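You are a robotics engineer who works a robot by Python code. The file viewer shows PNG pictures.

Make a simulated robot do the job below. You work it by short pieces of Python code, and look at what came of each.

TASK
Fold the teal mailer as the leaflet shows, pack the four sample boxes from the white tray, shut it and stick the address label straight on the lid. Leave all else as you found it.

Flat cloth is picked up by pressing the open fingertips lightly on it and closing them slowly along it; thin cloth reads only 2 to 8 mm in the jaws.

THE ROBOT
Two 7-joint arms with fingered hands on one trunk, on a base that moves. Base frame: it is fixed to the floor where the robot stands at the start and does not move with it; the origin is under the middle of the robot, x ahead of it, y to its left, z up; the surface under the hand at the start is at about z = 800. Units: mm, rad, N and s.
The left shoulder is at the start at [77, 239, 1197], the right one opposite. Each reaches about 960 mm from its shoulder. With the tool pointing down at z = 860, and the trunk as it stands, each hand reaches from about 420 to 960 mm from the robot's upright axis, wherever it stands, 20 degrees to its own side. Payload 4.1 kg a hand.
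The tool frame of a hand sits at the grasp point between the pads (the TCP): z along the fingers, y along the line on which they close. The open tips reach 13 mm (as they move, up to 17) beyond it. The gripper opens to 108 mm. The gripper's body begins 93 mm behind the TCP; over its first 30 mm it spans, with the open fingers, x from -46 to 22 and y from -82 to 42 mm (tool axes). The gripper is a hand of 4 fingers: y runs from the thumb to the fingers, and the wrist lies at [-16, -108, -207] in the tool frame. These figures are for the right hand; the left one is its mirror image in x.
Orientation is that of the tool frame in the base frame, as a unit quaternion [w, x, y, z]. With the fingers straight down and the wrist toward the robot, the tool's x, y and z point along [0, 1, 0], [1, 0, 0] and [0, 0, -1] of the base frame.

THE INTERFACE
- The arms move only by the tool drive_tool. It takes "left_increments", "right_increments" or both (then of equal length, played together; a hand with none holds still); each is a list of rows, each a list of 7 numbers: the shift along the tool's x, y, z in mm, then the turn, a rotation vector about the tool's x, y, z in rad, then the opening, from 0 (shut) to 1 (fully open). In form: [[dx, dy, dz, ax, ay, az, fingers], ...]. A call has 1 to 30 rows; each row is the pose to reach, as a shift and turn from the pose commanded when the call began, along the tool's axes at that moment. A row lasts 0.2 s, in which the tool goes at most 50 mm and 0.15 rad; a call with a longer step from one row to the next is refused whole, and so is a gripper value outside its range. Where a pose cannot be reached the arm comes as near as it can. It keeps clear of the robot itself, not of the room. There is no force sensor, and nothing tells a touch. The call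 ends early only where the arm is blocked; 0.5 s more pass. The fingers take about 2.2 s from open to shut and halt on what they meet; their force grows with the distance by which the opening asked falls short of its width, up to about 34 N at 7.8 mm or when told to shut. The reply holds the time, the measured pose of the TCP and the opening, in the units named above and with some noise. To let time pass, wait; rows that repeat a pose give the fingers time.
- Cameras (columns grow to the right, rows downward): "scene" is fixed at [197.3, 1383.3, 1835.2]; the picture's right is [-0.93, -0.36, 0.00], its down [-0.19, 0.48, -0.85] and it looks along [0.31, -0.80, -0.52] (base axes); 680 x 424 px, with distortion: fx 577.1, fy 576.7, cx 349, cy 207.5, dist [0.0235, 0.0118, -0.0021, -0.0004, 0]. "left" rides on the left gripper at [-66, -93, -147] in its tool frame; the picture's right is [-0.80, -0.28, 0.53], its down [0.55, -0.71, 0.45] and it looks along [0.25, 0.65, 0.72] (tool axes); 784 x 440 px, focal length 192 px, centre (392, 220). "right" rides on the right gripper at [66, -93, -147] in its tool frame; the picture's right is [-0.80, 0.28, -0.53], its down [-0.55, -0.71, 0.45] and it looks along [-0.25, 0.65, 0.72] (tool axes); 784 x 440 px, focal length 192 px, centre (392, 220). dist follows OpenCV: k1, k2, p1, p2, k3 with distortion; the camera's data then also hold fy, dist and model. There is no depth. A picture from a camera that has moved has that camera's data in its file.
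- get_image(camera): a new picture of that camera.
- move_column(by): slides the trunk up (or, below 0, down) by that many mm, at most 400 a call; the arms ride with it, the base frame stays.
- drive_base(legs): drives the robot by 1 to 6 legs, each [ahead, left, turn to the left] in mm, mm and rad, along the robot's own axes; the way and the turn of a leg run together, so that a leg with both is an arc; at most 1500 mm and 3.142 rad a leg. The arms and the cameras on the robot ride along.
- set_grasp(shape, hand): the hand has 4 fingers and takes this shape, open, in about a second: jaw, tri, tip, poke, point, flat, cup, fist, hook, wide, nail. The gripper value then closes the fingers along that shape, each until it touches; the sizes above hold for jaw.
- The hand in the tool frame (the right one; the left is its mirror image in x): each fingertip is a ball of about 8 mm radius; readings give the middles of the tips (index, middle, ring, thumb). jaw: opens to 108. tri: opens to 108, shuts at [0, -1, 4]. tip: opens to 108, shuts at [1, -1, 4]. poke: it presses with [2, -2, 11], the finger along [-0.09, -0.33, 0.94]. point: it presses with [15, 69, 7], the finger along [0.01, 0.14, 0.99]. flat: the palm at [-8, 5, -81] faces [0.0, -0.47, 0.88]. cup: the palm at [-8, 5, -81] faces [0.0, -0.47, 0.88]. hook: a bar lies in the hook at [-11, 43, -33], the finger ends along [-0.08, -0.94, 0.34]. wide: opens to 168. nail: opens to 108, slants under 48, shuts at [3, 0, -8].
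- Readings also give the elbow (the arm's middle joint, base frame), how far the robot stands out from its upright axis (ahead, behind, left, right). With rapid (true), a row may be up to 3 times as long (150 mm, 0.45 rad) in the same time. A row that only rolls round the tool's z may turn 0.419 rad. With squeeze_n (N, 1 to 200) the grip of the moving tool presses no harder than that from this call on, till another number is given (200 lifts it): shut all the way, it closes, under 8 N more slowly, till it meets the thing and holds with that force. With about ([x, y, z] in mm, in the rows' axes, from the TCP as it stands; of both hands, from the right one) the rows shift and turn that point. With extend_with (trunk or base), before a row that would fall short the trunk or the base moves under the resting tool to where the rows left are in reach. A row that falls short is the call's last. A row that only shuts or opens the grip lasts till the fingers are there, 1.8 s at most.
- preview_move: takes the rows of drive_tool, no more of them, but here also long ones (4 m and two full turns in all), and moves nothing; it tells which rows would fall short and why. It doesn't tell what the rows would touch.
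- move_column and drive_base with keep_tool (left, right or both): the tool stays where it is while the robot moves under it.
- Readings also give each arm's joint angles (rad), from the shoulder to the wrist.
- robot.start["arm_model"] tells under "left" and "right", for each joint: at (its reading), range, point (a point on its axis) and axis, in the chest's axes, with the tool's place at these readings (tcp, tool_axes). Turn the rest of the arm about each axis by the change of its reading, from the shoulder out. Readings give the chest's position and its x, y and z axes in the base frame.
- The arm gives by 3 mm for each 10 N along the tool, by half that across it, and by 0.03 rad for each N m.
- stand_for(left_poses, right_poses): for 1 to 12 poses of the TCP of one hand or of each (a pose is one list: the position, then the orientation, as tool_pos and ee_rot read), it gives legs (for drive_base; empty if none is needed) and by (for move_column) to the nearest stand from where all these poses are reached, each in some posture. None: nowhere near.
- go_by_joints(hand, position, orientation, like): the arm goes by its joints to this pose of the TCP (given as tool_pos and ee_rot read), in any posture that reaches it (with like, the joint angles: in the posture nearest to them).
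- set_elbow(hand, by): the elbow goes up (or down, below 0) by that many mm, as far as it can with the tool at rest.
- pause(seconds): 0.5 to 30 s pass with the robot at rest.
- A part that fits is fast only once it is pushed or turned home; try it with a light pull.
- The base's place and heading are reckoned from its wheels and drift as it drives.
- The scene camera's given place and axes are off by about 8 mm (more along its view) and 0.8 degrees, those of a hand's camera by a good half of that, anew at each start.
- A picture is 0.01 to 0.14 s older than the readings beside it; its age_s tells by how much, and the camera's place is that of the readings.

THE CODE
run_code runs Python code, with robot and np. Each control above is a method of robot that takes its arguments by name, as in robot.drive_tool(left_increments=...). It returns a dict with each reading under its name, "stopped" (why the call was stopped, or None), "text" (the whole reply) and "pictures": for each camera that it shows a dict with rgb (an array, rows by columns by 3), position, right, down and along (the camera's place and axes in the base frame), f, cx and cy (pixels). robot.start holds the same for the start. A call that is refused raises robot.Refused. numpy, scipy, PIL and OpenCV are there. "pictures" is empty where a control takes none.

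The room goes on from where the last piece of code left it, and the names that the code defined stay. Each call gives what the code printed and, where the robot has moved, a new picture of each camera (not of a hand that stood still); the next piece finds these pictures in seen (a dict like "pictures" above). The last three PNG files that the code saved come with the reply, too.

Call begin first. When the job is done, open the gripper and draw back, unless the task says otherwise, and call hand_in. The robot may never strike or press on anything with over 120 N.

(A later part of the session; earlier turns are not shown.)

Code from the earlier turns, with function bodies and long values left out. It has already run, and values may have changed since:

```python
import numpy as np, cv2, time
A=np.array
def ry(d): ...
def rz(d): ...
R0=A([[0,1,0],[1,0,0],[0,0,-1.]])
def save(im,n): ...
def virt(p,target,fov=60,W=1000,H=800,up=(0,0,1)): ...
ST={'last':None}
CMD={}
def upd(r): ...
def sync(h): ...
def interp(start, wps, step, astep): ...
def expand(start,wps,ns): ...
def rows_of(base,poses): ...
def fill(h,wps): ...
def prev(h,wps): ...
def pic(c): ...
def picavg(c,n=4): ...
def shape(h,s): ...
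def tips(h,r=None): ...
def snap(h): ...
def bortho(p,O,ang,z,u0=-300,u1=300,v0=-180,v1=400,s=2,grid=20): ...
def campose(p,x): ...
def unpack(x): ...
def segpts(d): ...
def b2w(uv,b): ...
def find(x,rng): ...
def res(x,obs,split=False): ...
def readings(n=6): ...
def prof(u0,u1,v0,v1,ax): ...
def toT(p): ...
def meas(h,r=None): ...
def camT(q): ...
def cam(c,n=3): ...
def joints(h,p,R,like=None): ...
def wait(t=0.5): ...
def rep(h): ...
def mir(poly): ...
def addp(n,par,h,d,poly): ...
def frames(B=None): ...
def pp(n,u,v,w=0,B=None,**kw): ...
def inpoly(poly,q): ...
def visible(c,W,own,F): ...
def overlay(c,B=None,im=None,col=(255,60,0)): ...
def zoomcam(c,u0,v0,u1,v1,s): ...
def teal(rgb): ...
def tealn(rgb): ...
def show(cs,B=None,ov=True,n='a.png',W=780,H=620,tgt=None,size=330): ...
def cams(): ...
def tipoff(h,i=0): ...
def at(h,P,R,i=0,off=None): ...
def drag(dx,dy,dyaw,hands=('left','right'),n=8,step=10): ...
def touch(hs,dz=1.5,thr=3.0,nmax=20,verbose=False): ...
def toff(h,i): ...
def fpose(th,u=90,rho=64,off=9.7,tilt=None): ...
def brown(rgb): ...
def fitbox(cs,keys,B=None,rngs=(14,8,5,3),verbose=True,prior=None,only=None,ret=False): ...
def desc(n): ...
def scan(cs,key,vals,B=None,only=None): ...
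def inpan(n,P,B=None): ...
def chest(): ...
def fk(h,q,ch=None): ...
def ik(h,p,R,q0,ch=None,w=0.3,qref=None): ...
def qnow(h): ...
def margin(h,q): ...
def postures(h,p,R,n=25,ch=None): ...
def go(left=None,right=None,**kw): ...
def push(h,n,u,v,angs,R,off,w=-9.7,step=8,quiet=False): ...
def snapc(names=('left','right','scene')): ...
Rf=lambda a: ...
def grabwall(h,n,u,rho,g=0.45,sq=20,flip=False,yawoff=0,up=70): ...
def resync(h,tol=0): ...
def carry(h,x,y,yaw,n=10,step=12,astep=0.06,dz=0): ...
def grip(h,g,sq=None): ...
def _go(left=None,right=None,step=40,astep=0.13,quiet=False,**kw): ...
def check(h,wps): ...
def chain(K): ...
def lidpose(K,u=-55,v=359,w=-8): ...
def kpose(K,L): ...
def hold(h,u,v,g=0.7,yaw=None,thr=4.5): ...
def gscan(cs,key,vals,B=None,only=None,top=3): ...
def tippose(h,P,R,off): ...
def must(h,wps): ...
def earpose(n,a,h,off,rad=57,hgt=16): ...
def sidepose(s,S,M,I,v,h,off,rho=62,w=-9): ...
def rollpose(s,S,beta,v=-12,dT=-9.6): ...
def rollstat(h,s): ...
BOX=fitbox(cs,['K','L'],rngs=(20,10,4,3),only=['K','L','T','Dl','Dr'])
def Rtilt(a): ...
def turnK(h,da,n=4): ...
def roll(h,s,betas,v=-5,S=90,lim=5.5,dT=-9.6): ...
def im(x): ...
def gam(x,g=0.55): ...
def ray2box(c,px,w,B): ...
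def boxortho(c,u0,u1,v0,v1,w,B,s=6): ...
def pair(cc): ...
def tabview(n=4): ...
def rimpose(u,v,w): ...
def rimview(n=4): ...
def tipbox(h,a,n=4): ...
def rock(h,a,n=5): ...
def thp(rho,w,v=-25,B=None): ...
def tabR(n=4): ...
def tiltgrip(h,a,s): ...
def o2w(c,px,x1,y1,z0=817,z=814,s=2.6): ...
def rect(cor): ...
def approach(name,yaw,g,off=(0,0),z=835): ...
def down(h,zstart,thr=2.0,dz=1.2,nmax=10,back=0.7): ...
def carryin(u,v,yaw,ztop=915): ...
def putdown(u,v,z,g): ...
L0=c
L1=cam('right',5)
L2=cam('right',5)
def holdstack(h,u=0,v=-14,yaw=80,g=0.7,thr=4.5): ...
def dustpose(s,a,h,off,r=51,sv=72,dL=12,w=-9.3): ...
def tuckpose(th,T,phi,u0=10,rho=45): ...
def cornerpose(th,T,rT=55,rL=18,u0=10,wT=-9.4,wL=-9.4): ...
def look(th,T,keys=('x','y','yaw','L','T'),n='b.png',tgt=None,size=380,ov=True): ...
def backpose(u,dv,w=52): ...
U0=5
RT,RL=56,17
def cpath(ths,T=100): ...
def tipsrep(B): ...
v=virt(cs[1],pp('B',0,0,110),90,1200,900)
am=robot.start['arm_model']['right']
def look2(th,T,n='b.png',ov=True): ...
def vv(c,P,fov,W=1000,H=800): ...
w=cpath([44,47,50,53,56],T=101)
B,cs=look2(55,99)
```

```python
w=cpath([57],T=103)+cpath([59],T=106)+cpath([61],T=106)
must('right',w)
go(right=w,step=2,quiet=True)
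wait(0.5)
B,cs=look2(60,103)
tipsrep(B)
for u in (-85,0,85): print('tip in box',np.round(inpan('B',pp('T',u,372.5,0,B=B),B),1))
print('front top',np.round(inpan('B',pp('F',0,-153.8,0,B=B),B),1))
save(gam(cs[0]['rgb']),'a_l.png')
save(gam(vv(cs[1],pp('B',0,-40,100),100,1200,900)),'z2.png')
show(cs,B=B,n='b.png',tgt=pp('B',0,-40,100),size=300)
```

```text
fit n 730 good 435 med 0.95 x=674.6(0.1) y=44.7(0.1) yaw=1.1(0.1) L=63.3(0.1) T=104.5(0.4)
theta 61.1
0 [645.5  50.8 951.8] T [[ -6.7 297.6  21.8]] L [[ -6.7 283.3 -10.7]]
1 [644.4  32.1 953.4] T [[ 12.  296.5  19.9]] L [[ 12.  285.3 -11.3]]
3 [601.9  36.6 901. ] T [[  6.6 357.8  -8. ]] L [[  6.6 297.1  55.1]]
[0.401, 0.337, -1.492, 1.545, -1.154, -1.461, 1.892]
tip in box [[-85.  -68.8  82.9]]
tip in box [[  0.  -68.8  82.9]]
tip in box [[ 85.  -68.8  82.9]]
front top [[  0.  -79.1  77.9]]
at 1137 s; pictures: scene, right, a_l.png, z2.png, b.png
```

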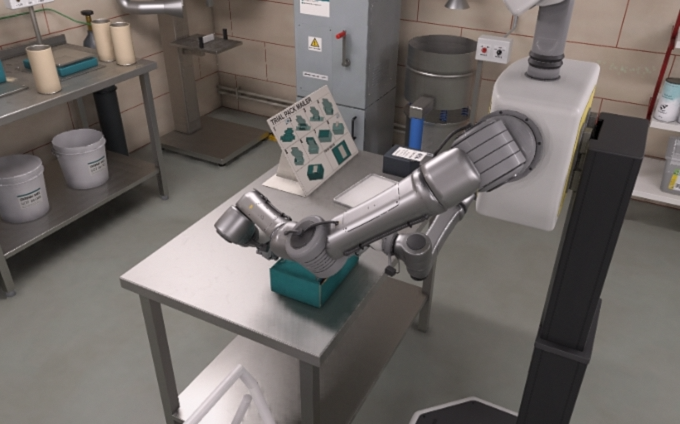

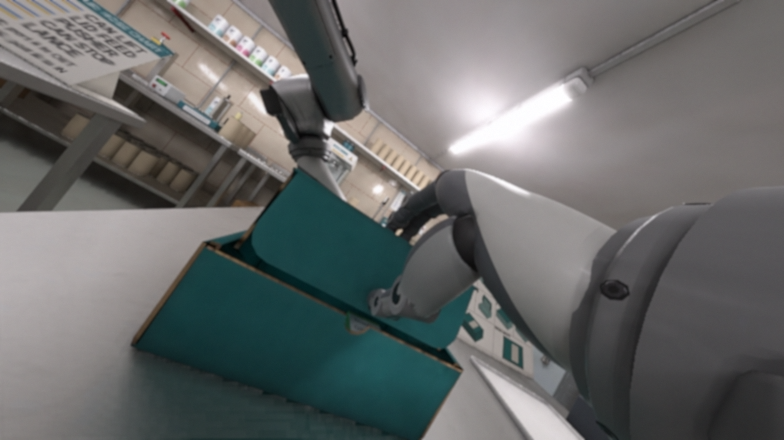

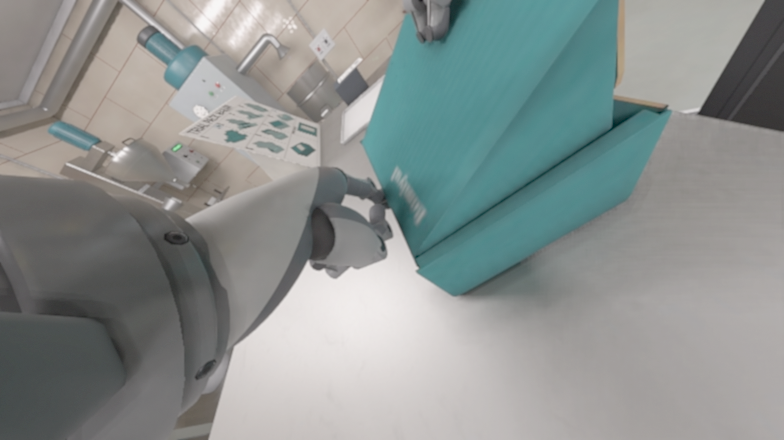

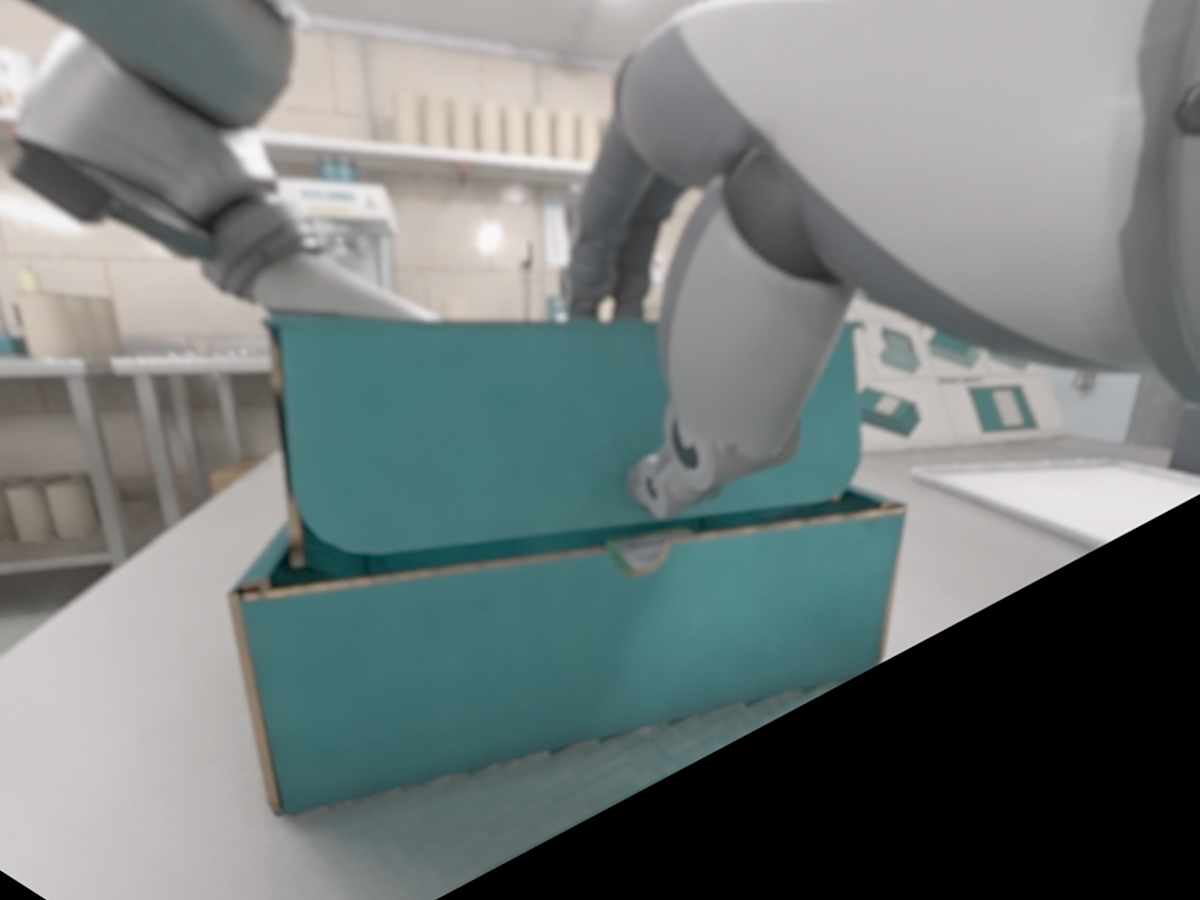

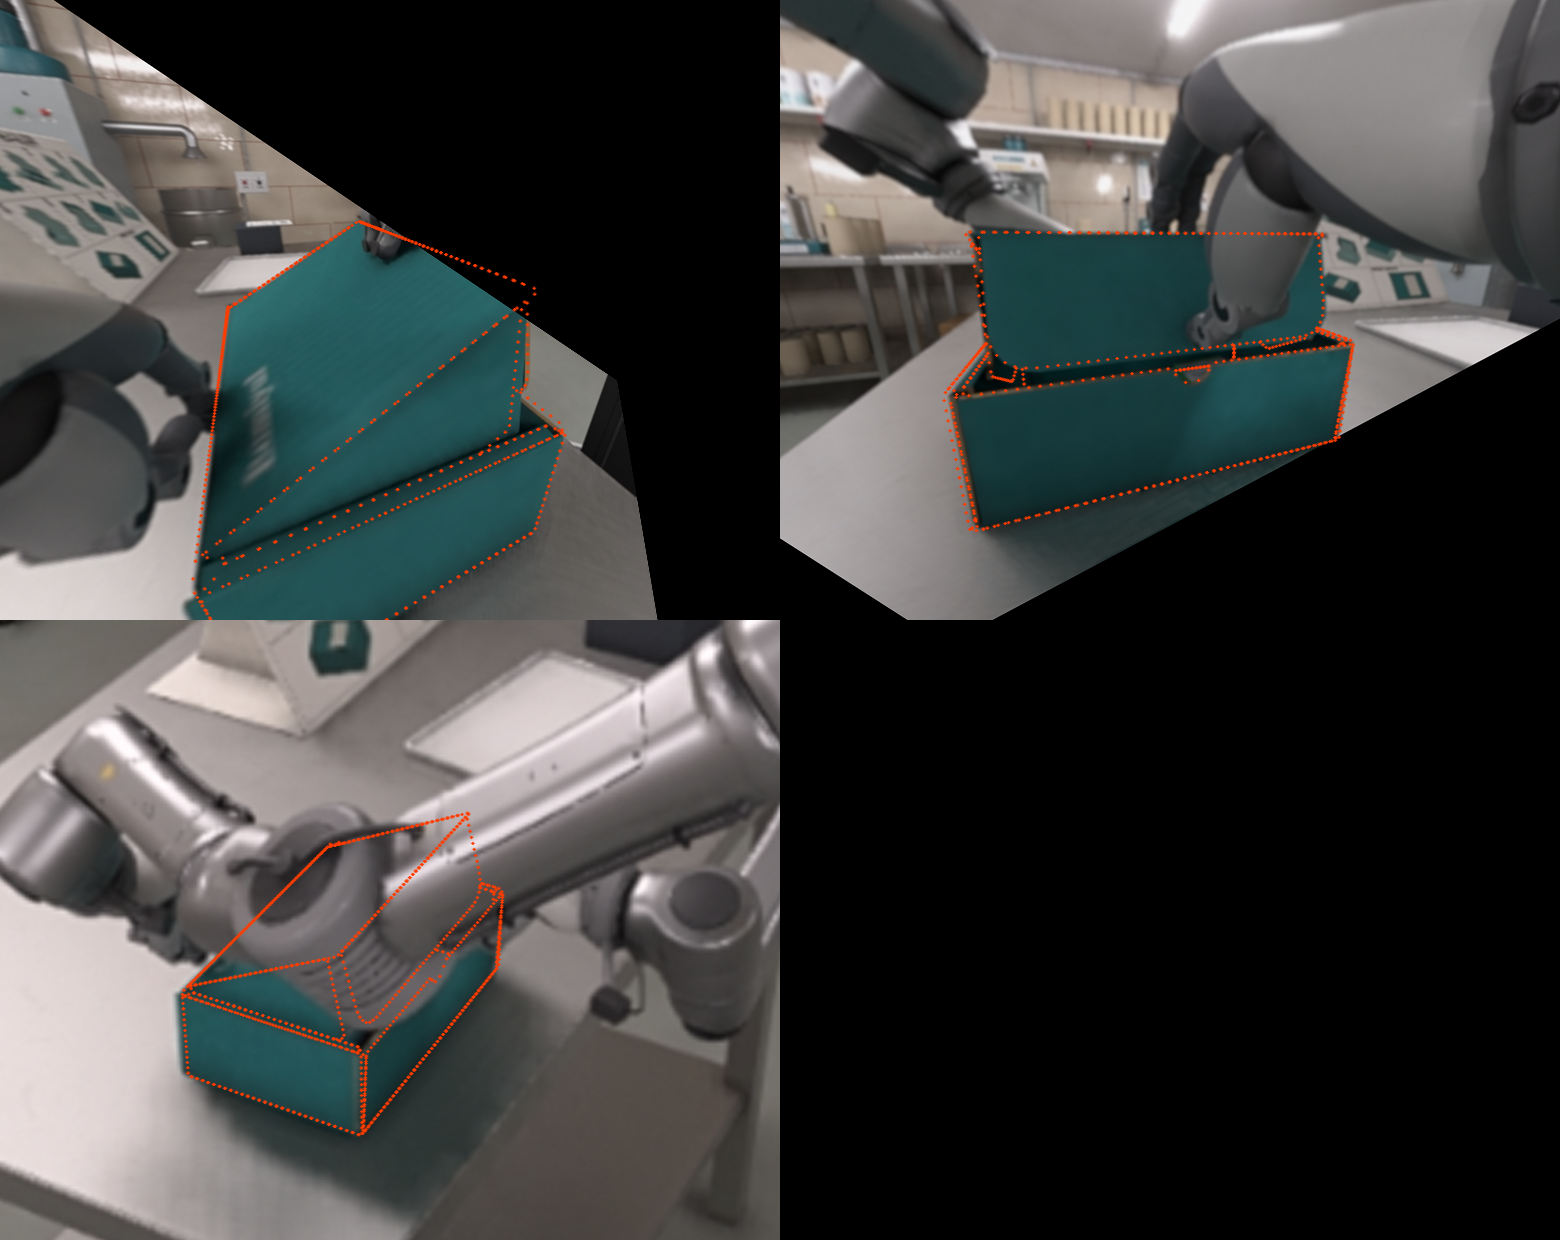

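```python
w=cpath([63,64.5,65.8],T=106)
must('right',w)
go(right=w,step=2,quiet=True)
wait(0.5)
B,cs=look2(65.5,104.5)
tipsrep(B)
print('thumb in box',np.round(inpan('B',tips('right')[3],B),1))
print('tip in box',np.round(inpan('B',pp('T',0,372.5,0,B=B),B),1))
save(gam(cs[0]['rgb']),'a_l.png')
save(gam(vv(cs[1],pp('B',0,-40,100),100,1200,900)),'z2.png')
```

```text
fit n 697 good 401 med 0.91 x=676.4(0.1) y=45.1(0.1) yaw=0.4(0.1) L=67.5(0.1) T=102.1(0.6)
theta 65.3
0 [638.5  47.4 941.8] T [[ -2.5 299.5  18.1]] L [[ -2.5 286.   -7.2]]
1 [638.7  27.9 942. ] T [[ 17.  299.3  18.2]] L [[ 17.  286.   -7.4]]
3 [600.3  33.4 886.3] T [[ 11.2 362.   -7. ]] L [[ 11.2 297.6  59.2]]
[0.401, 0.319, -1.529, 1.443, -1.239, -1.494, 1.993]
thumb in box [[ 11.2 -76.1  84.5]]
tip in box [[  0.  -71.6  72.7]]
at 1139 s; pictures: scene, right, a_l.png, z2.png
```

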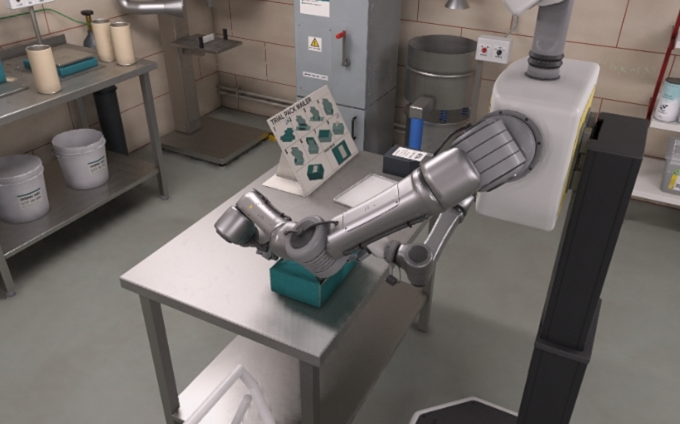

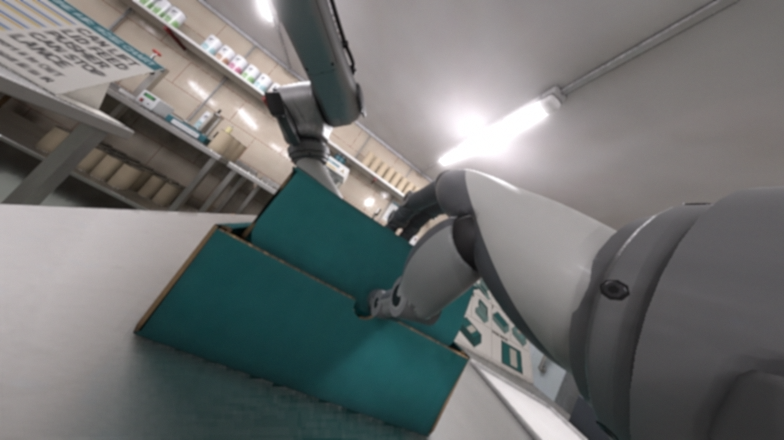

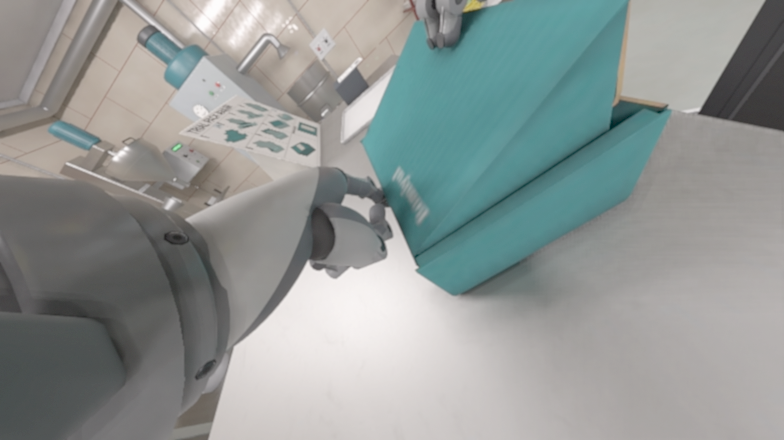

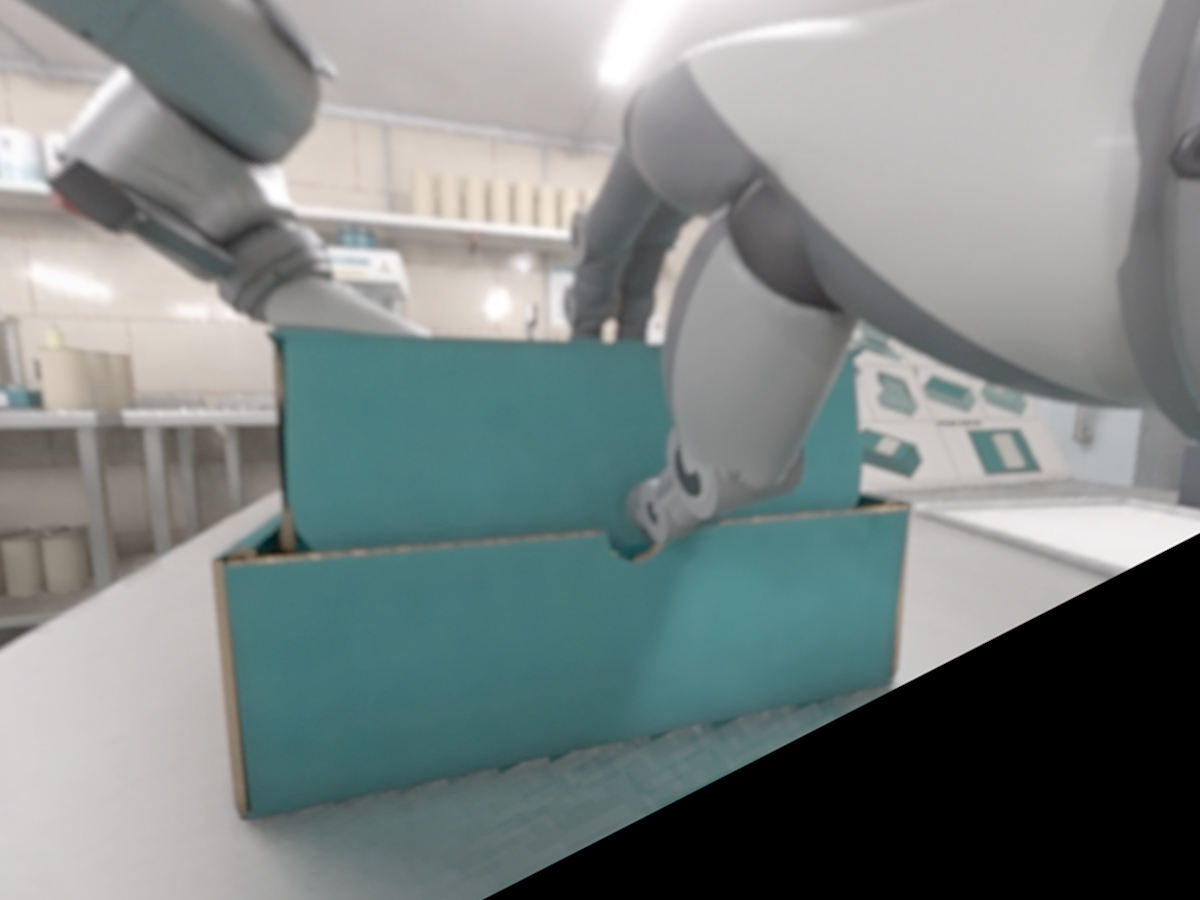

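```python
(p0,R0_,g0),tl0=cornerpose(65.8,106,RT,RL,u0=U0); half0=7.3+54.7*g0
print(tl0,g0)
def fpose(th,tilt,rL=RL,u0=U0,wL=-9.4,g=None):
    g=g0 if g is None else g
    Pf=pp('L',u0,303-rL,wL,L=90+th-BOX['K']); R=rz(BOX['yaw'])@ry(-tilt)@R0
    return (Pf-R@A([0,7.3+54.7*g,4.]),R,g)
w=[fpose(66,tl0-4),fpose(66.5,tl0-9),fpose(68,tl0-16),fpose(70,tl0-23),fpose(73,28),fpose(76,24)]
for p,R,g in w: print(np.round(inpan('B',p+R@A([0,-half0,3]),BOX),1))
must('right',w)
go(right=w,step=3,astep=0.04,quiet=True)
wait(0.5)
B,cs=look2(76,92)
tipsrep(B)
save(gam(cs[0]['rgb']),'a_l.png')
save(gam(vv(cs[1],pp('B',0,-40,80),100,1200,900)),'z2.png')
```

```text
56.65142005691168 0.47595729624919453
[[  5.  -79.   88.1]]
[[  5.  -84.   90.9]]
[[  5.  -91.1  93.8]]
[[  5.  -97.9  96.1]]
[[   5.  -103.8   95.4]]
[[   5.  -108.1   93.1]]
fit n 761 good 450 med 0.94 x=672.0(0.1) y=44.0(0.1) yaw=1.2(0.1) L=77.9(0.1) T=93.4(0.6)
theta 75.7
0 [631.8  48.3 920.3] T [[ -5.2 294.8  24.1]] L [[ -5.2 279.4  -9.6]]
1 [631.8  29.1 920.8] T [[ 14.  294.4  23.6]] L [[ 14.  279.9 -10. ]]
3 [570.6  34.2 894.9] T [[  7.6 331.5 -31.5]] L [[  7.6 332.7  30.2]]
[0.377, 0.346, -1.382, 1.822, -0.644, -1.461, 1.553]
at 1144 s; pictures: scene, right, a_l.png, z2.png
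```

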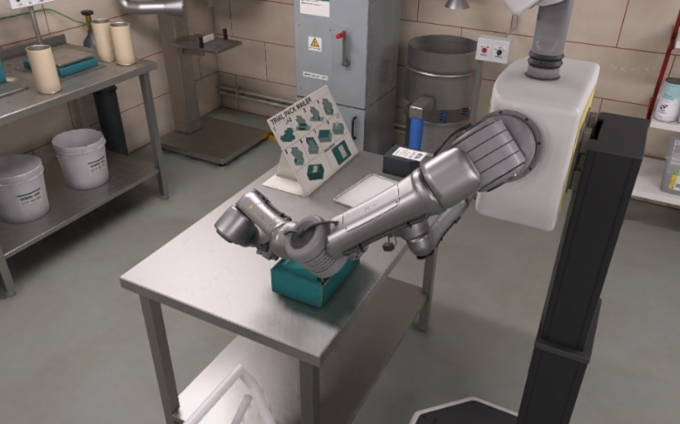

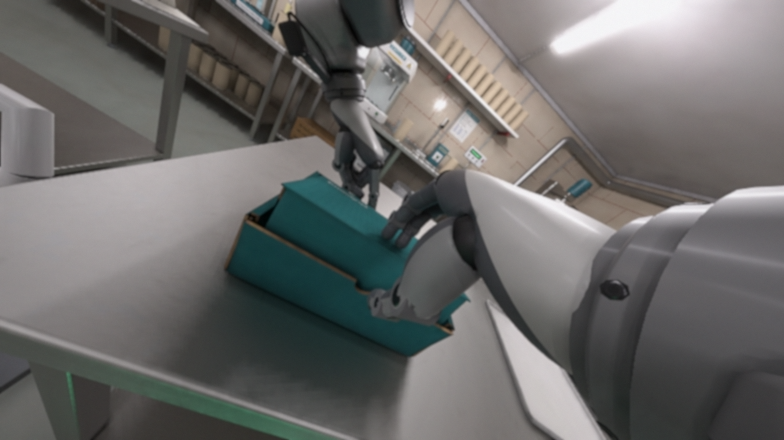

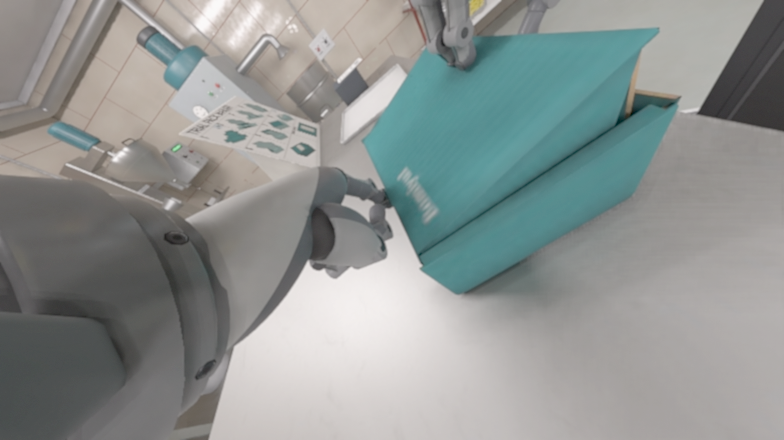

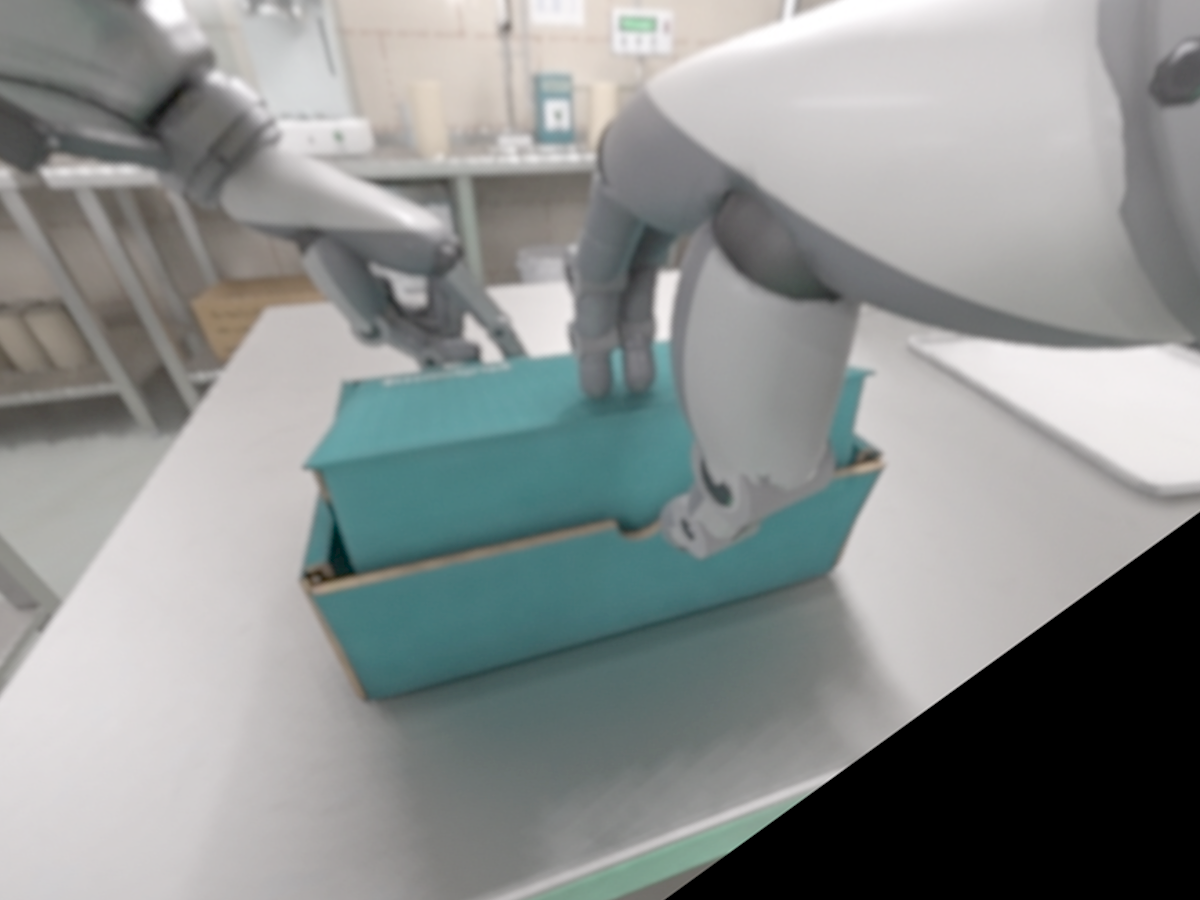

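```python
w=[fpose(79,22),fpose(82,20),fpose(85,20),fpose(88,20)]
for p,R,g in w: print(np.round(inpan('B',p+R@A([0,-half0,3]),B),1))
must('right',w)
go(right=w,step=3,astep=0.04,quiet=True)
wait(0.5)
BOX.update(x=B['x'],y=B['y'],yaw=B['yaw'])
B,cs=look2(88,90)
tipsrep(B)
print(np.round(meas('right')[0]-CMD['right'][0],1))
save(gam(cs[0]['rgb']),'a_l.png')
save(gam(vv(cs[1],pp('B',0,-40,70),100,1200,900)),'z2.png')
```

```text
[[   3.6 -106.1   88.7]]
[[   3.6 -108.5   84.1]]
[[   3.6 -109.8   77.3]]
[[   3.5 -110.7   70.5]]
fit n 790 good 505 med 0.84 x=671.8(0.1) y=44.0(0.1) yaw=1.2(0.1) L=90.1(0.1) T=181.6(0.7)
theta 87.8
0 [625.8  49.8 894.7] T [[ -6.8 326.9   9.2]] L [[ -6.8 279.4  -9.9]]
1 [626.7  30.7 896.5] T [[ 12.3 327.4  11.1]] L [[ 12.3 278.9 -11.7]]
3 [563.1  35.7 873.3] T [[  5.9 264.1 -12.8]] L [[  5.9 341.6  13.9]]
[0.358, 0.337, -1.374, 1.791, -0.599, -1.435, 1.548]
[1.7 1.  1.4]
at 1146 s; pictures: scene, right, a_l.png, z2.png
```

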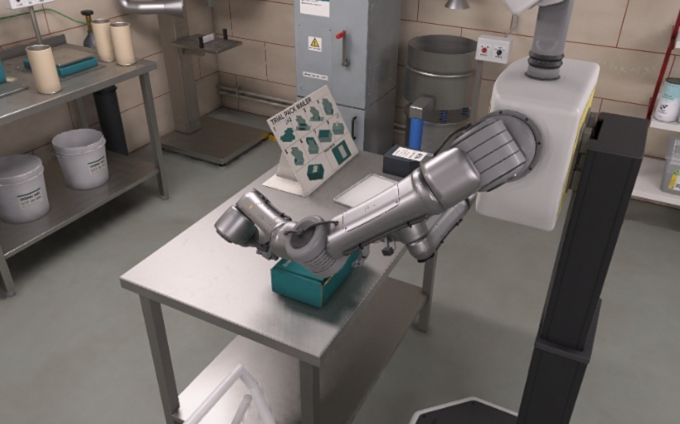

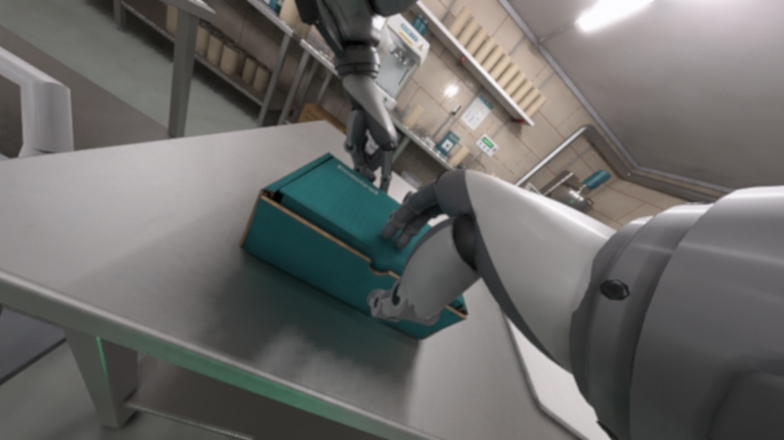

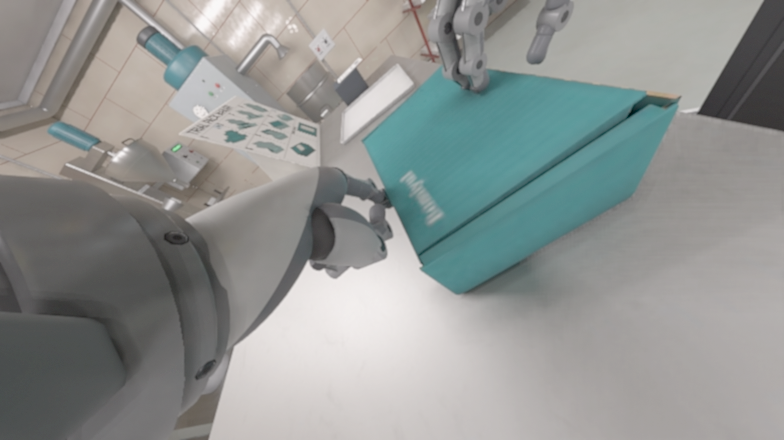

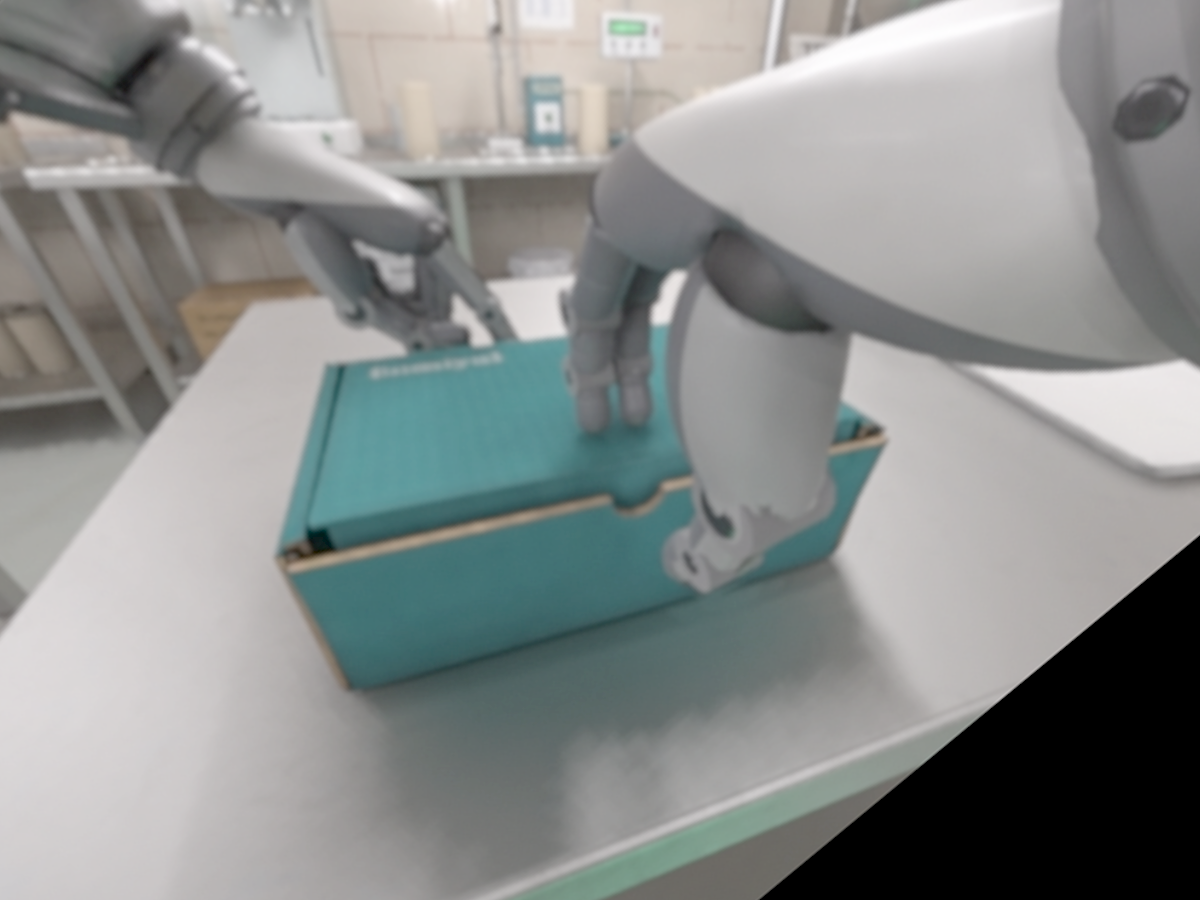

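```python
base=CMD['right'][0].copy(); Rr=CMD['right'][1].copy()
for dz in [2,4,6,8,10,12,14]:
    go(right=[(base+A([0,0,-dz]),Rr,g0)],step=2,quiet=True); wait(0.5)
    d=meas('right')[0]-CMD['right'][0]; t=tips('right')
    print(dz,np.round(d,1),np.round(t[0][2]-801.8,1),np.round(t[1][2]-801.8,1))
    if d[2]>3.6: break
cs=cams()
save(gam(cs[0]['rgb']),'a_l.png')
save(gam(vv(cs[1],pp('B',0,-40,70),100,1200,900)),'z2.png')
```

```text
2 [ 1.2 -0.1  1.2] 90.7 91.5
4 [-1.  -0.8  1.4] 88.9 89.8
6 [1.2 0.3 0.5] 85.9 86.7
8 [ 0.  -0.2  1.1] 84.6 85.8
10 [ 1.  -1.2  2.7] 84.4 85.9
12 [ 0.2 -0.8  3.2] 83.0 83.9
14 [ 0.1 -1.   5.1] 83.0 84.5
at 1154 s; pictures: scene, right, a_l.png, z2.png
```

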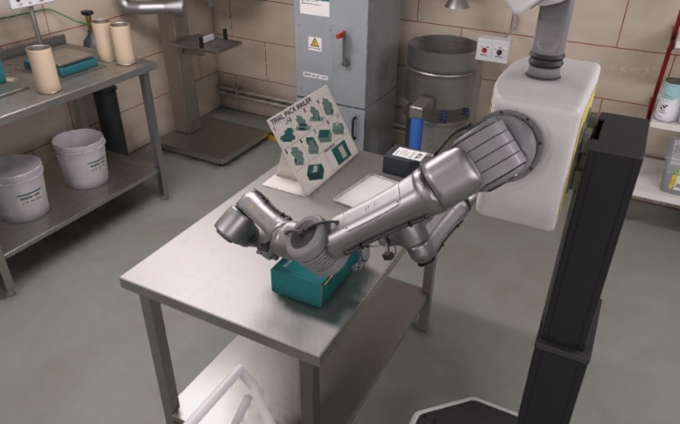

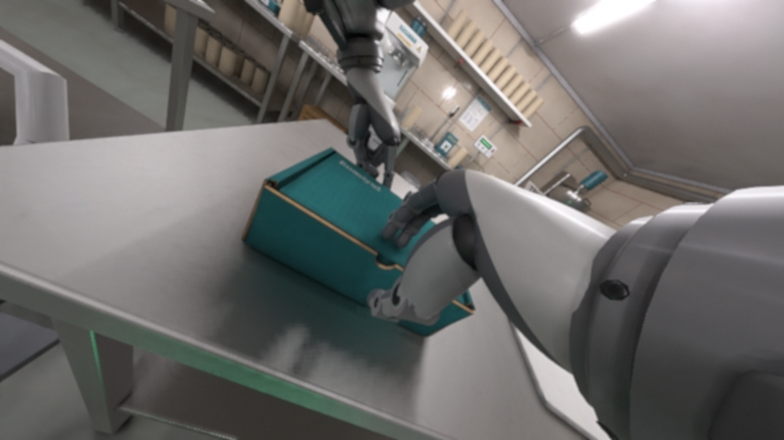

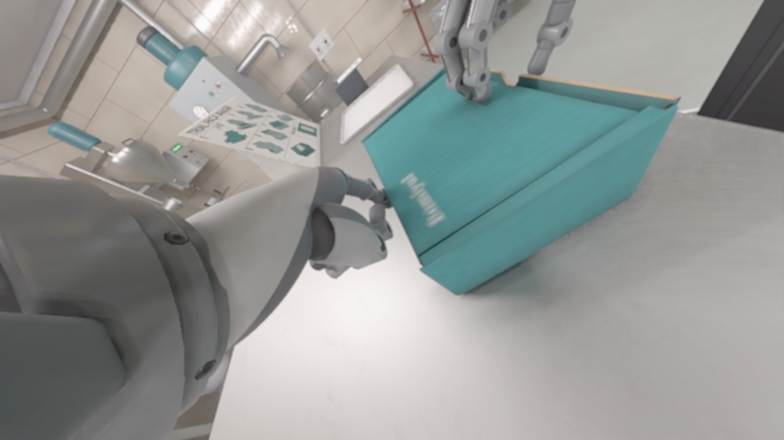

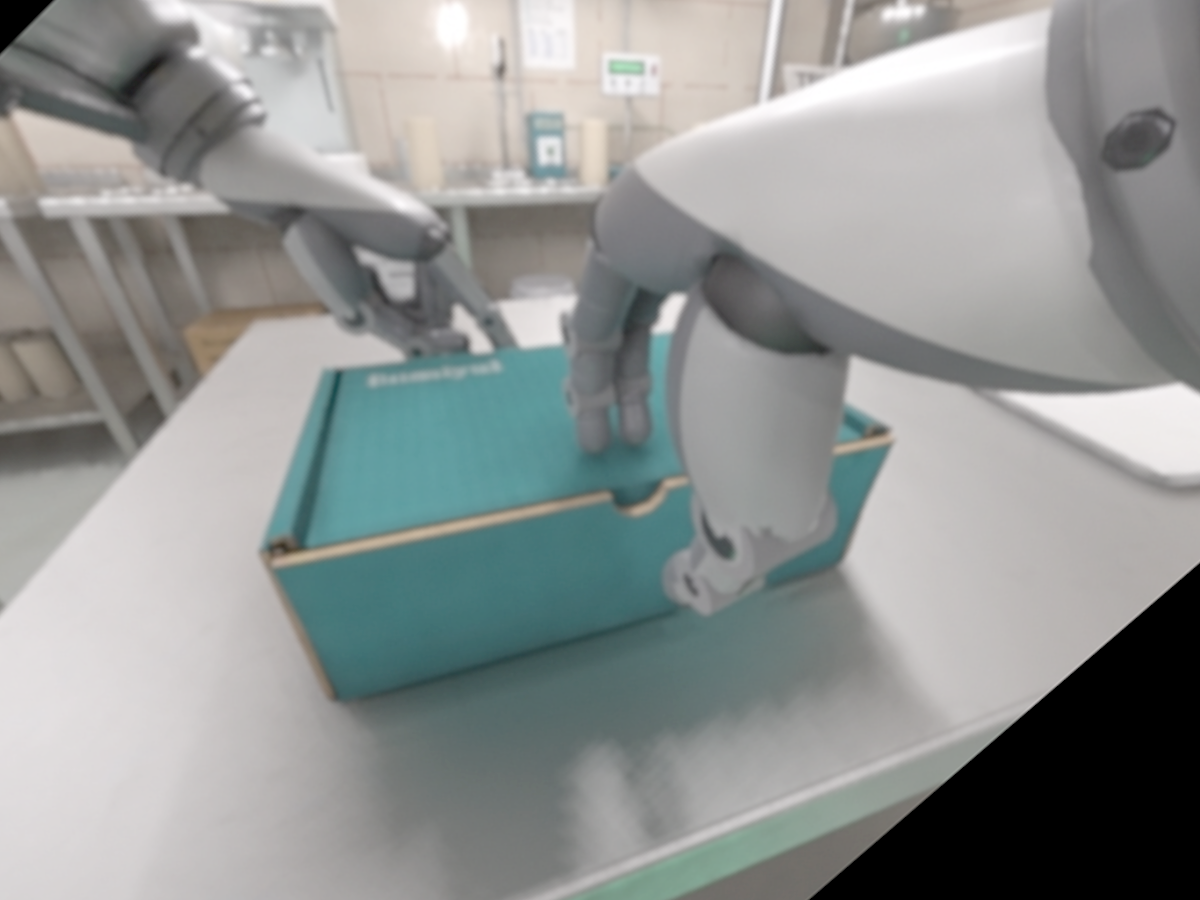

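```python
go(right=[(base+A([0,0,0]),Rr,g0),(base+A([0,0,25]),Rr,g0)],step=2,quiet=True); wait(1.0)
cs=cams()
B=dict(BOX,L=92.5,T=90)
B=fitbox(cs,['x','y','yaw','L'],B=B); print('theta',round(B['K']+B['L']-90,1))
save(gam(cs[0]['rgb']),'a_l.png')
save(gam(vv(cs[1],pp('B',0,-40,70),100,1200,900)),'z2.png')
```

```text
fit n 797 good 543 med 0.86 x=672.4(0.1) y=43.2(0.2) yaw=1.2(0.1) L=214.0(32.9)
theta 211.8
at 1159 s; pictures: scene, right, a_l.png, z2.png
```

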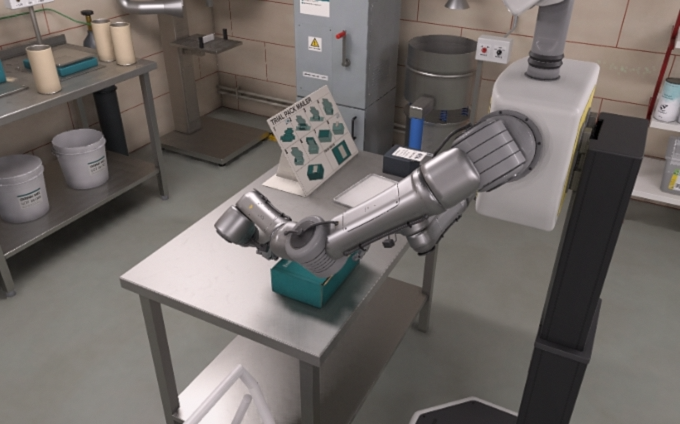

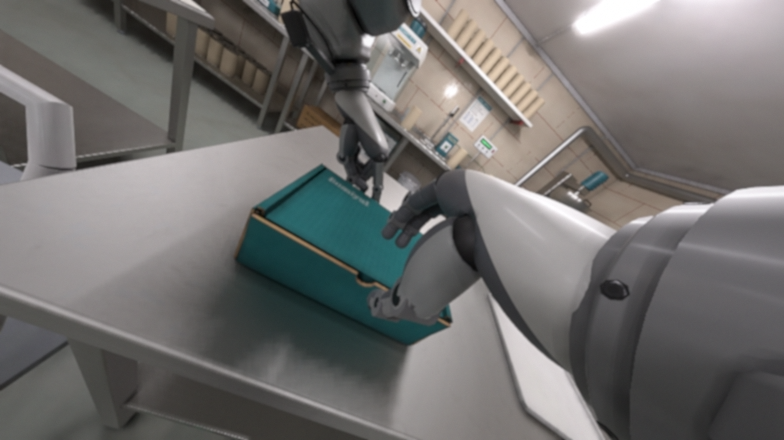

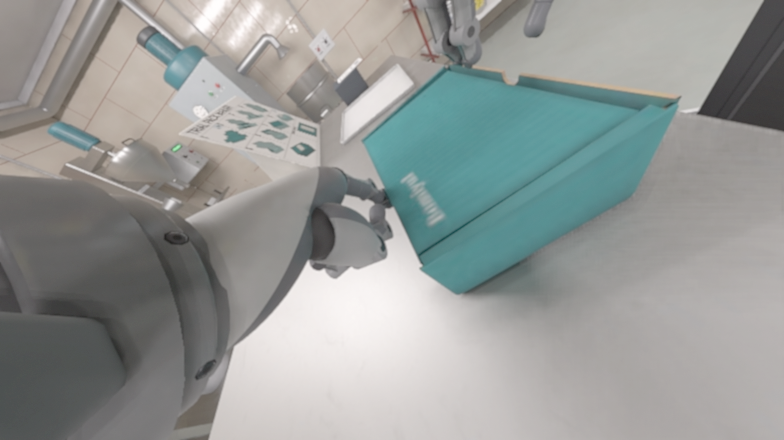

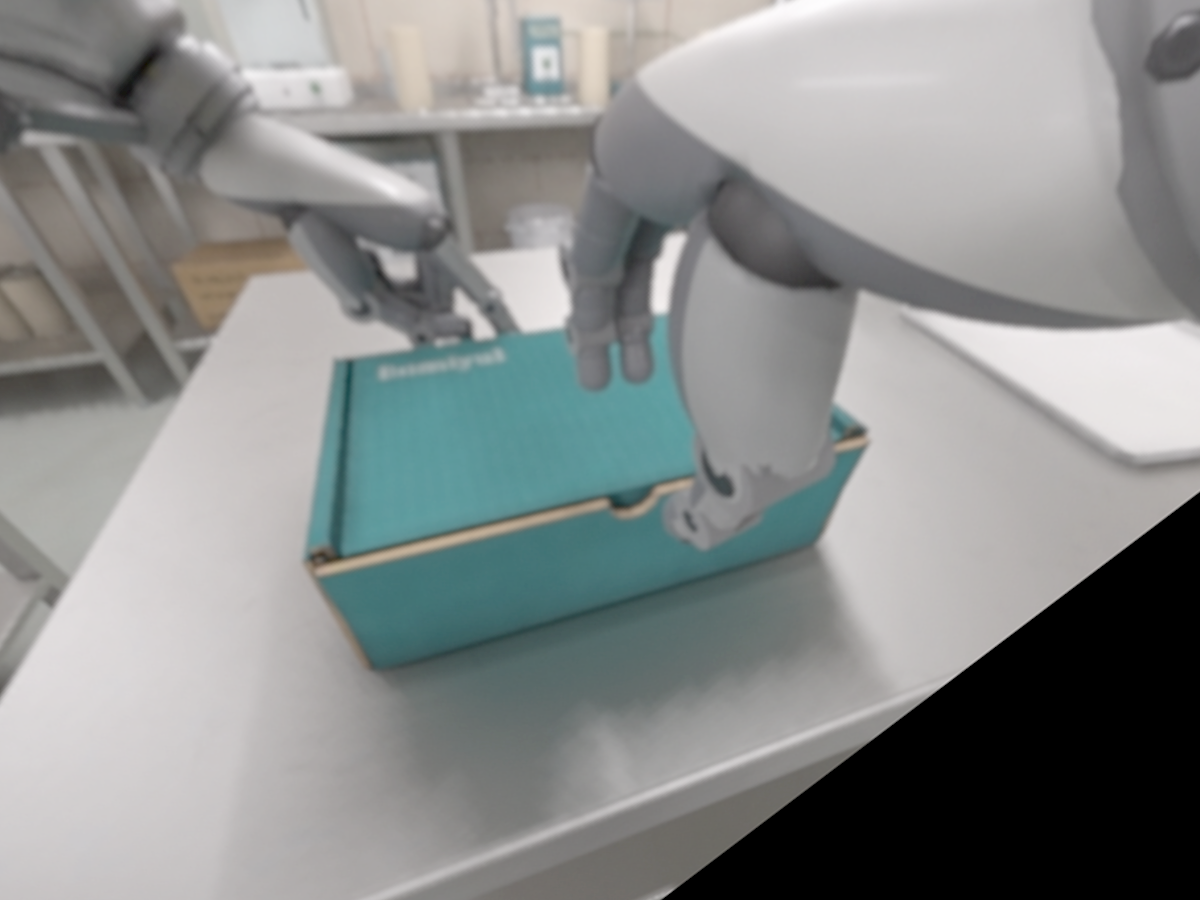

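```python
BOX.update(x=672.2,y=43.6,yaw=1.2,L=93.8,T=90,Dl=90,Dr=90)
pl,Rl,gl=CMD['left']
wl=[(pl+A([12,0,0]),Rl,gl),(pl+A([12,10,90]),Rl,gl),(pl+A([-20,120,170]),Rl,gl)]
wr=[(A([600,-20,980]),Rr,g0),(A([620,-150,1020]),rz(0)@ry(-15)@R0,g0),(A([620,-280,1040]),rz(0)@ry(-10)@R0,g0)]
must('left',wl); must('right',wr)
go(left=wl,right=wr,step=25,quiet=True)
r=upd(robot.move_column(by=-150,keep_tool='both')); print(r['stopped'],r['trunk travel left (down, up)'])
resync('left'); resync('right')
for h in ('left','right'): print(h,np.round(meas(h)[0],1),ST['last'][h+'_joint angles'],ST['last'][h+'_elbow'])
for i,c in enumerate([L0,L1,L2]):
    save(gam(vv(c,A([690,-696,870]),45,900,700)),'L%d.png'%i)
```

```text
None [-831.0, 109.0]
left [ 757.7  240.1 1021.2] [0.84, 0.867, -0.637, 1.599, 1.738, -1.356, -0.918] [568.9, 645.7, 1191.2]
right [ 620.  -279.1 1039.9] [0.33, 1.325, -0.808, 2.506, 0.239, -1.234, 1.379] [283.9, -406.9, 1228.2]
at 1165 s; pictures: scene, right, left, L0.png, L1.png, L2.png
```

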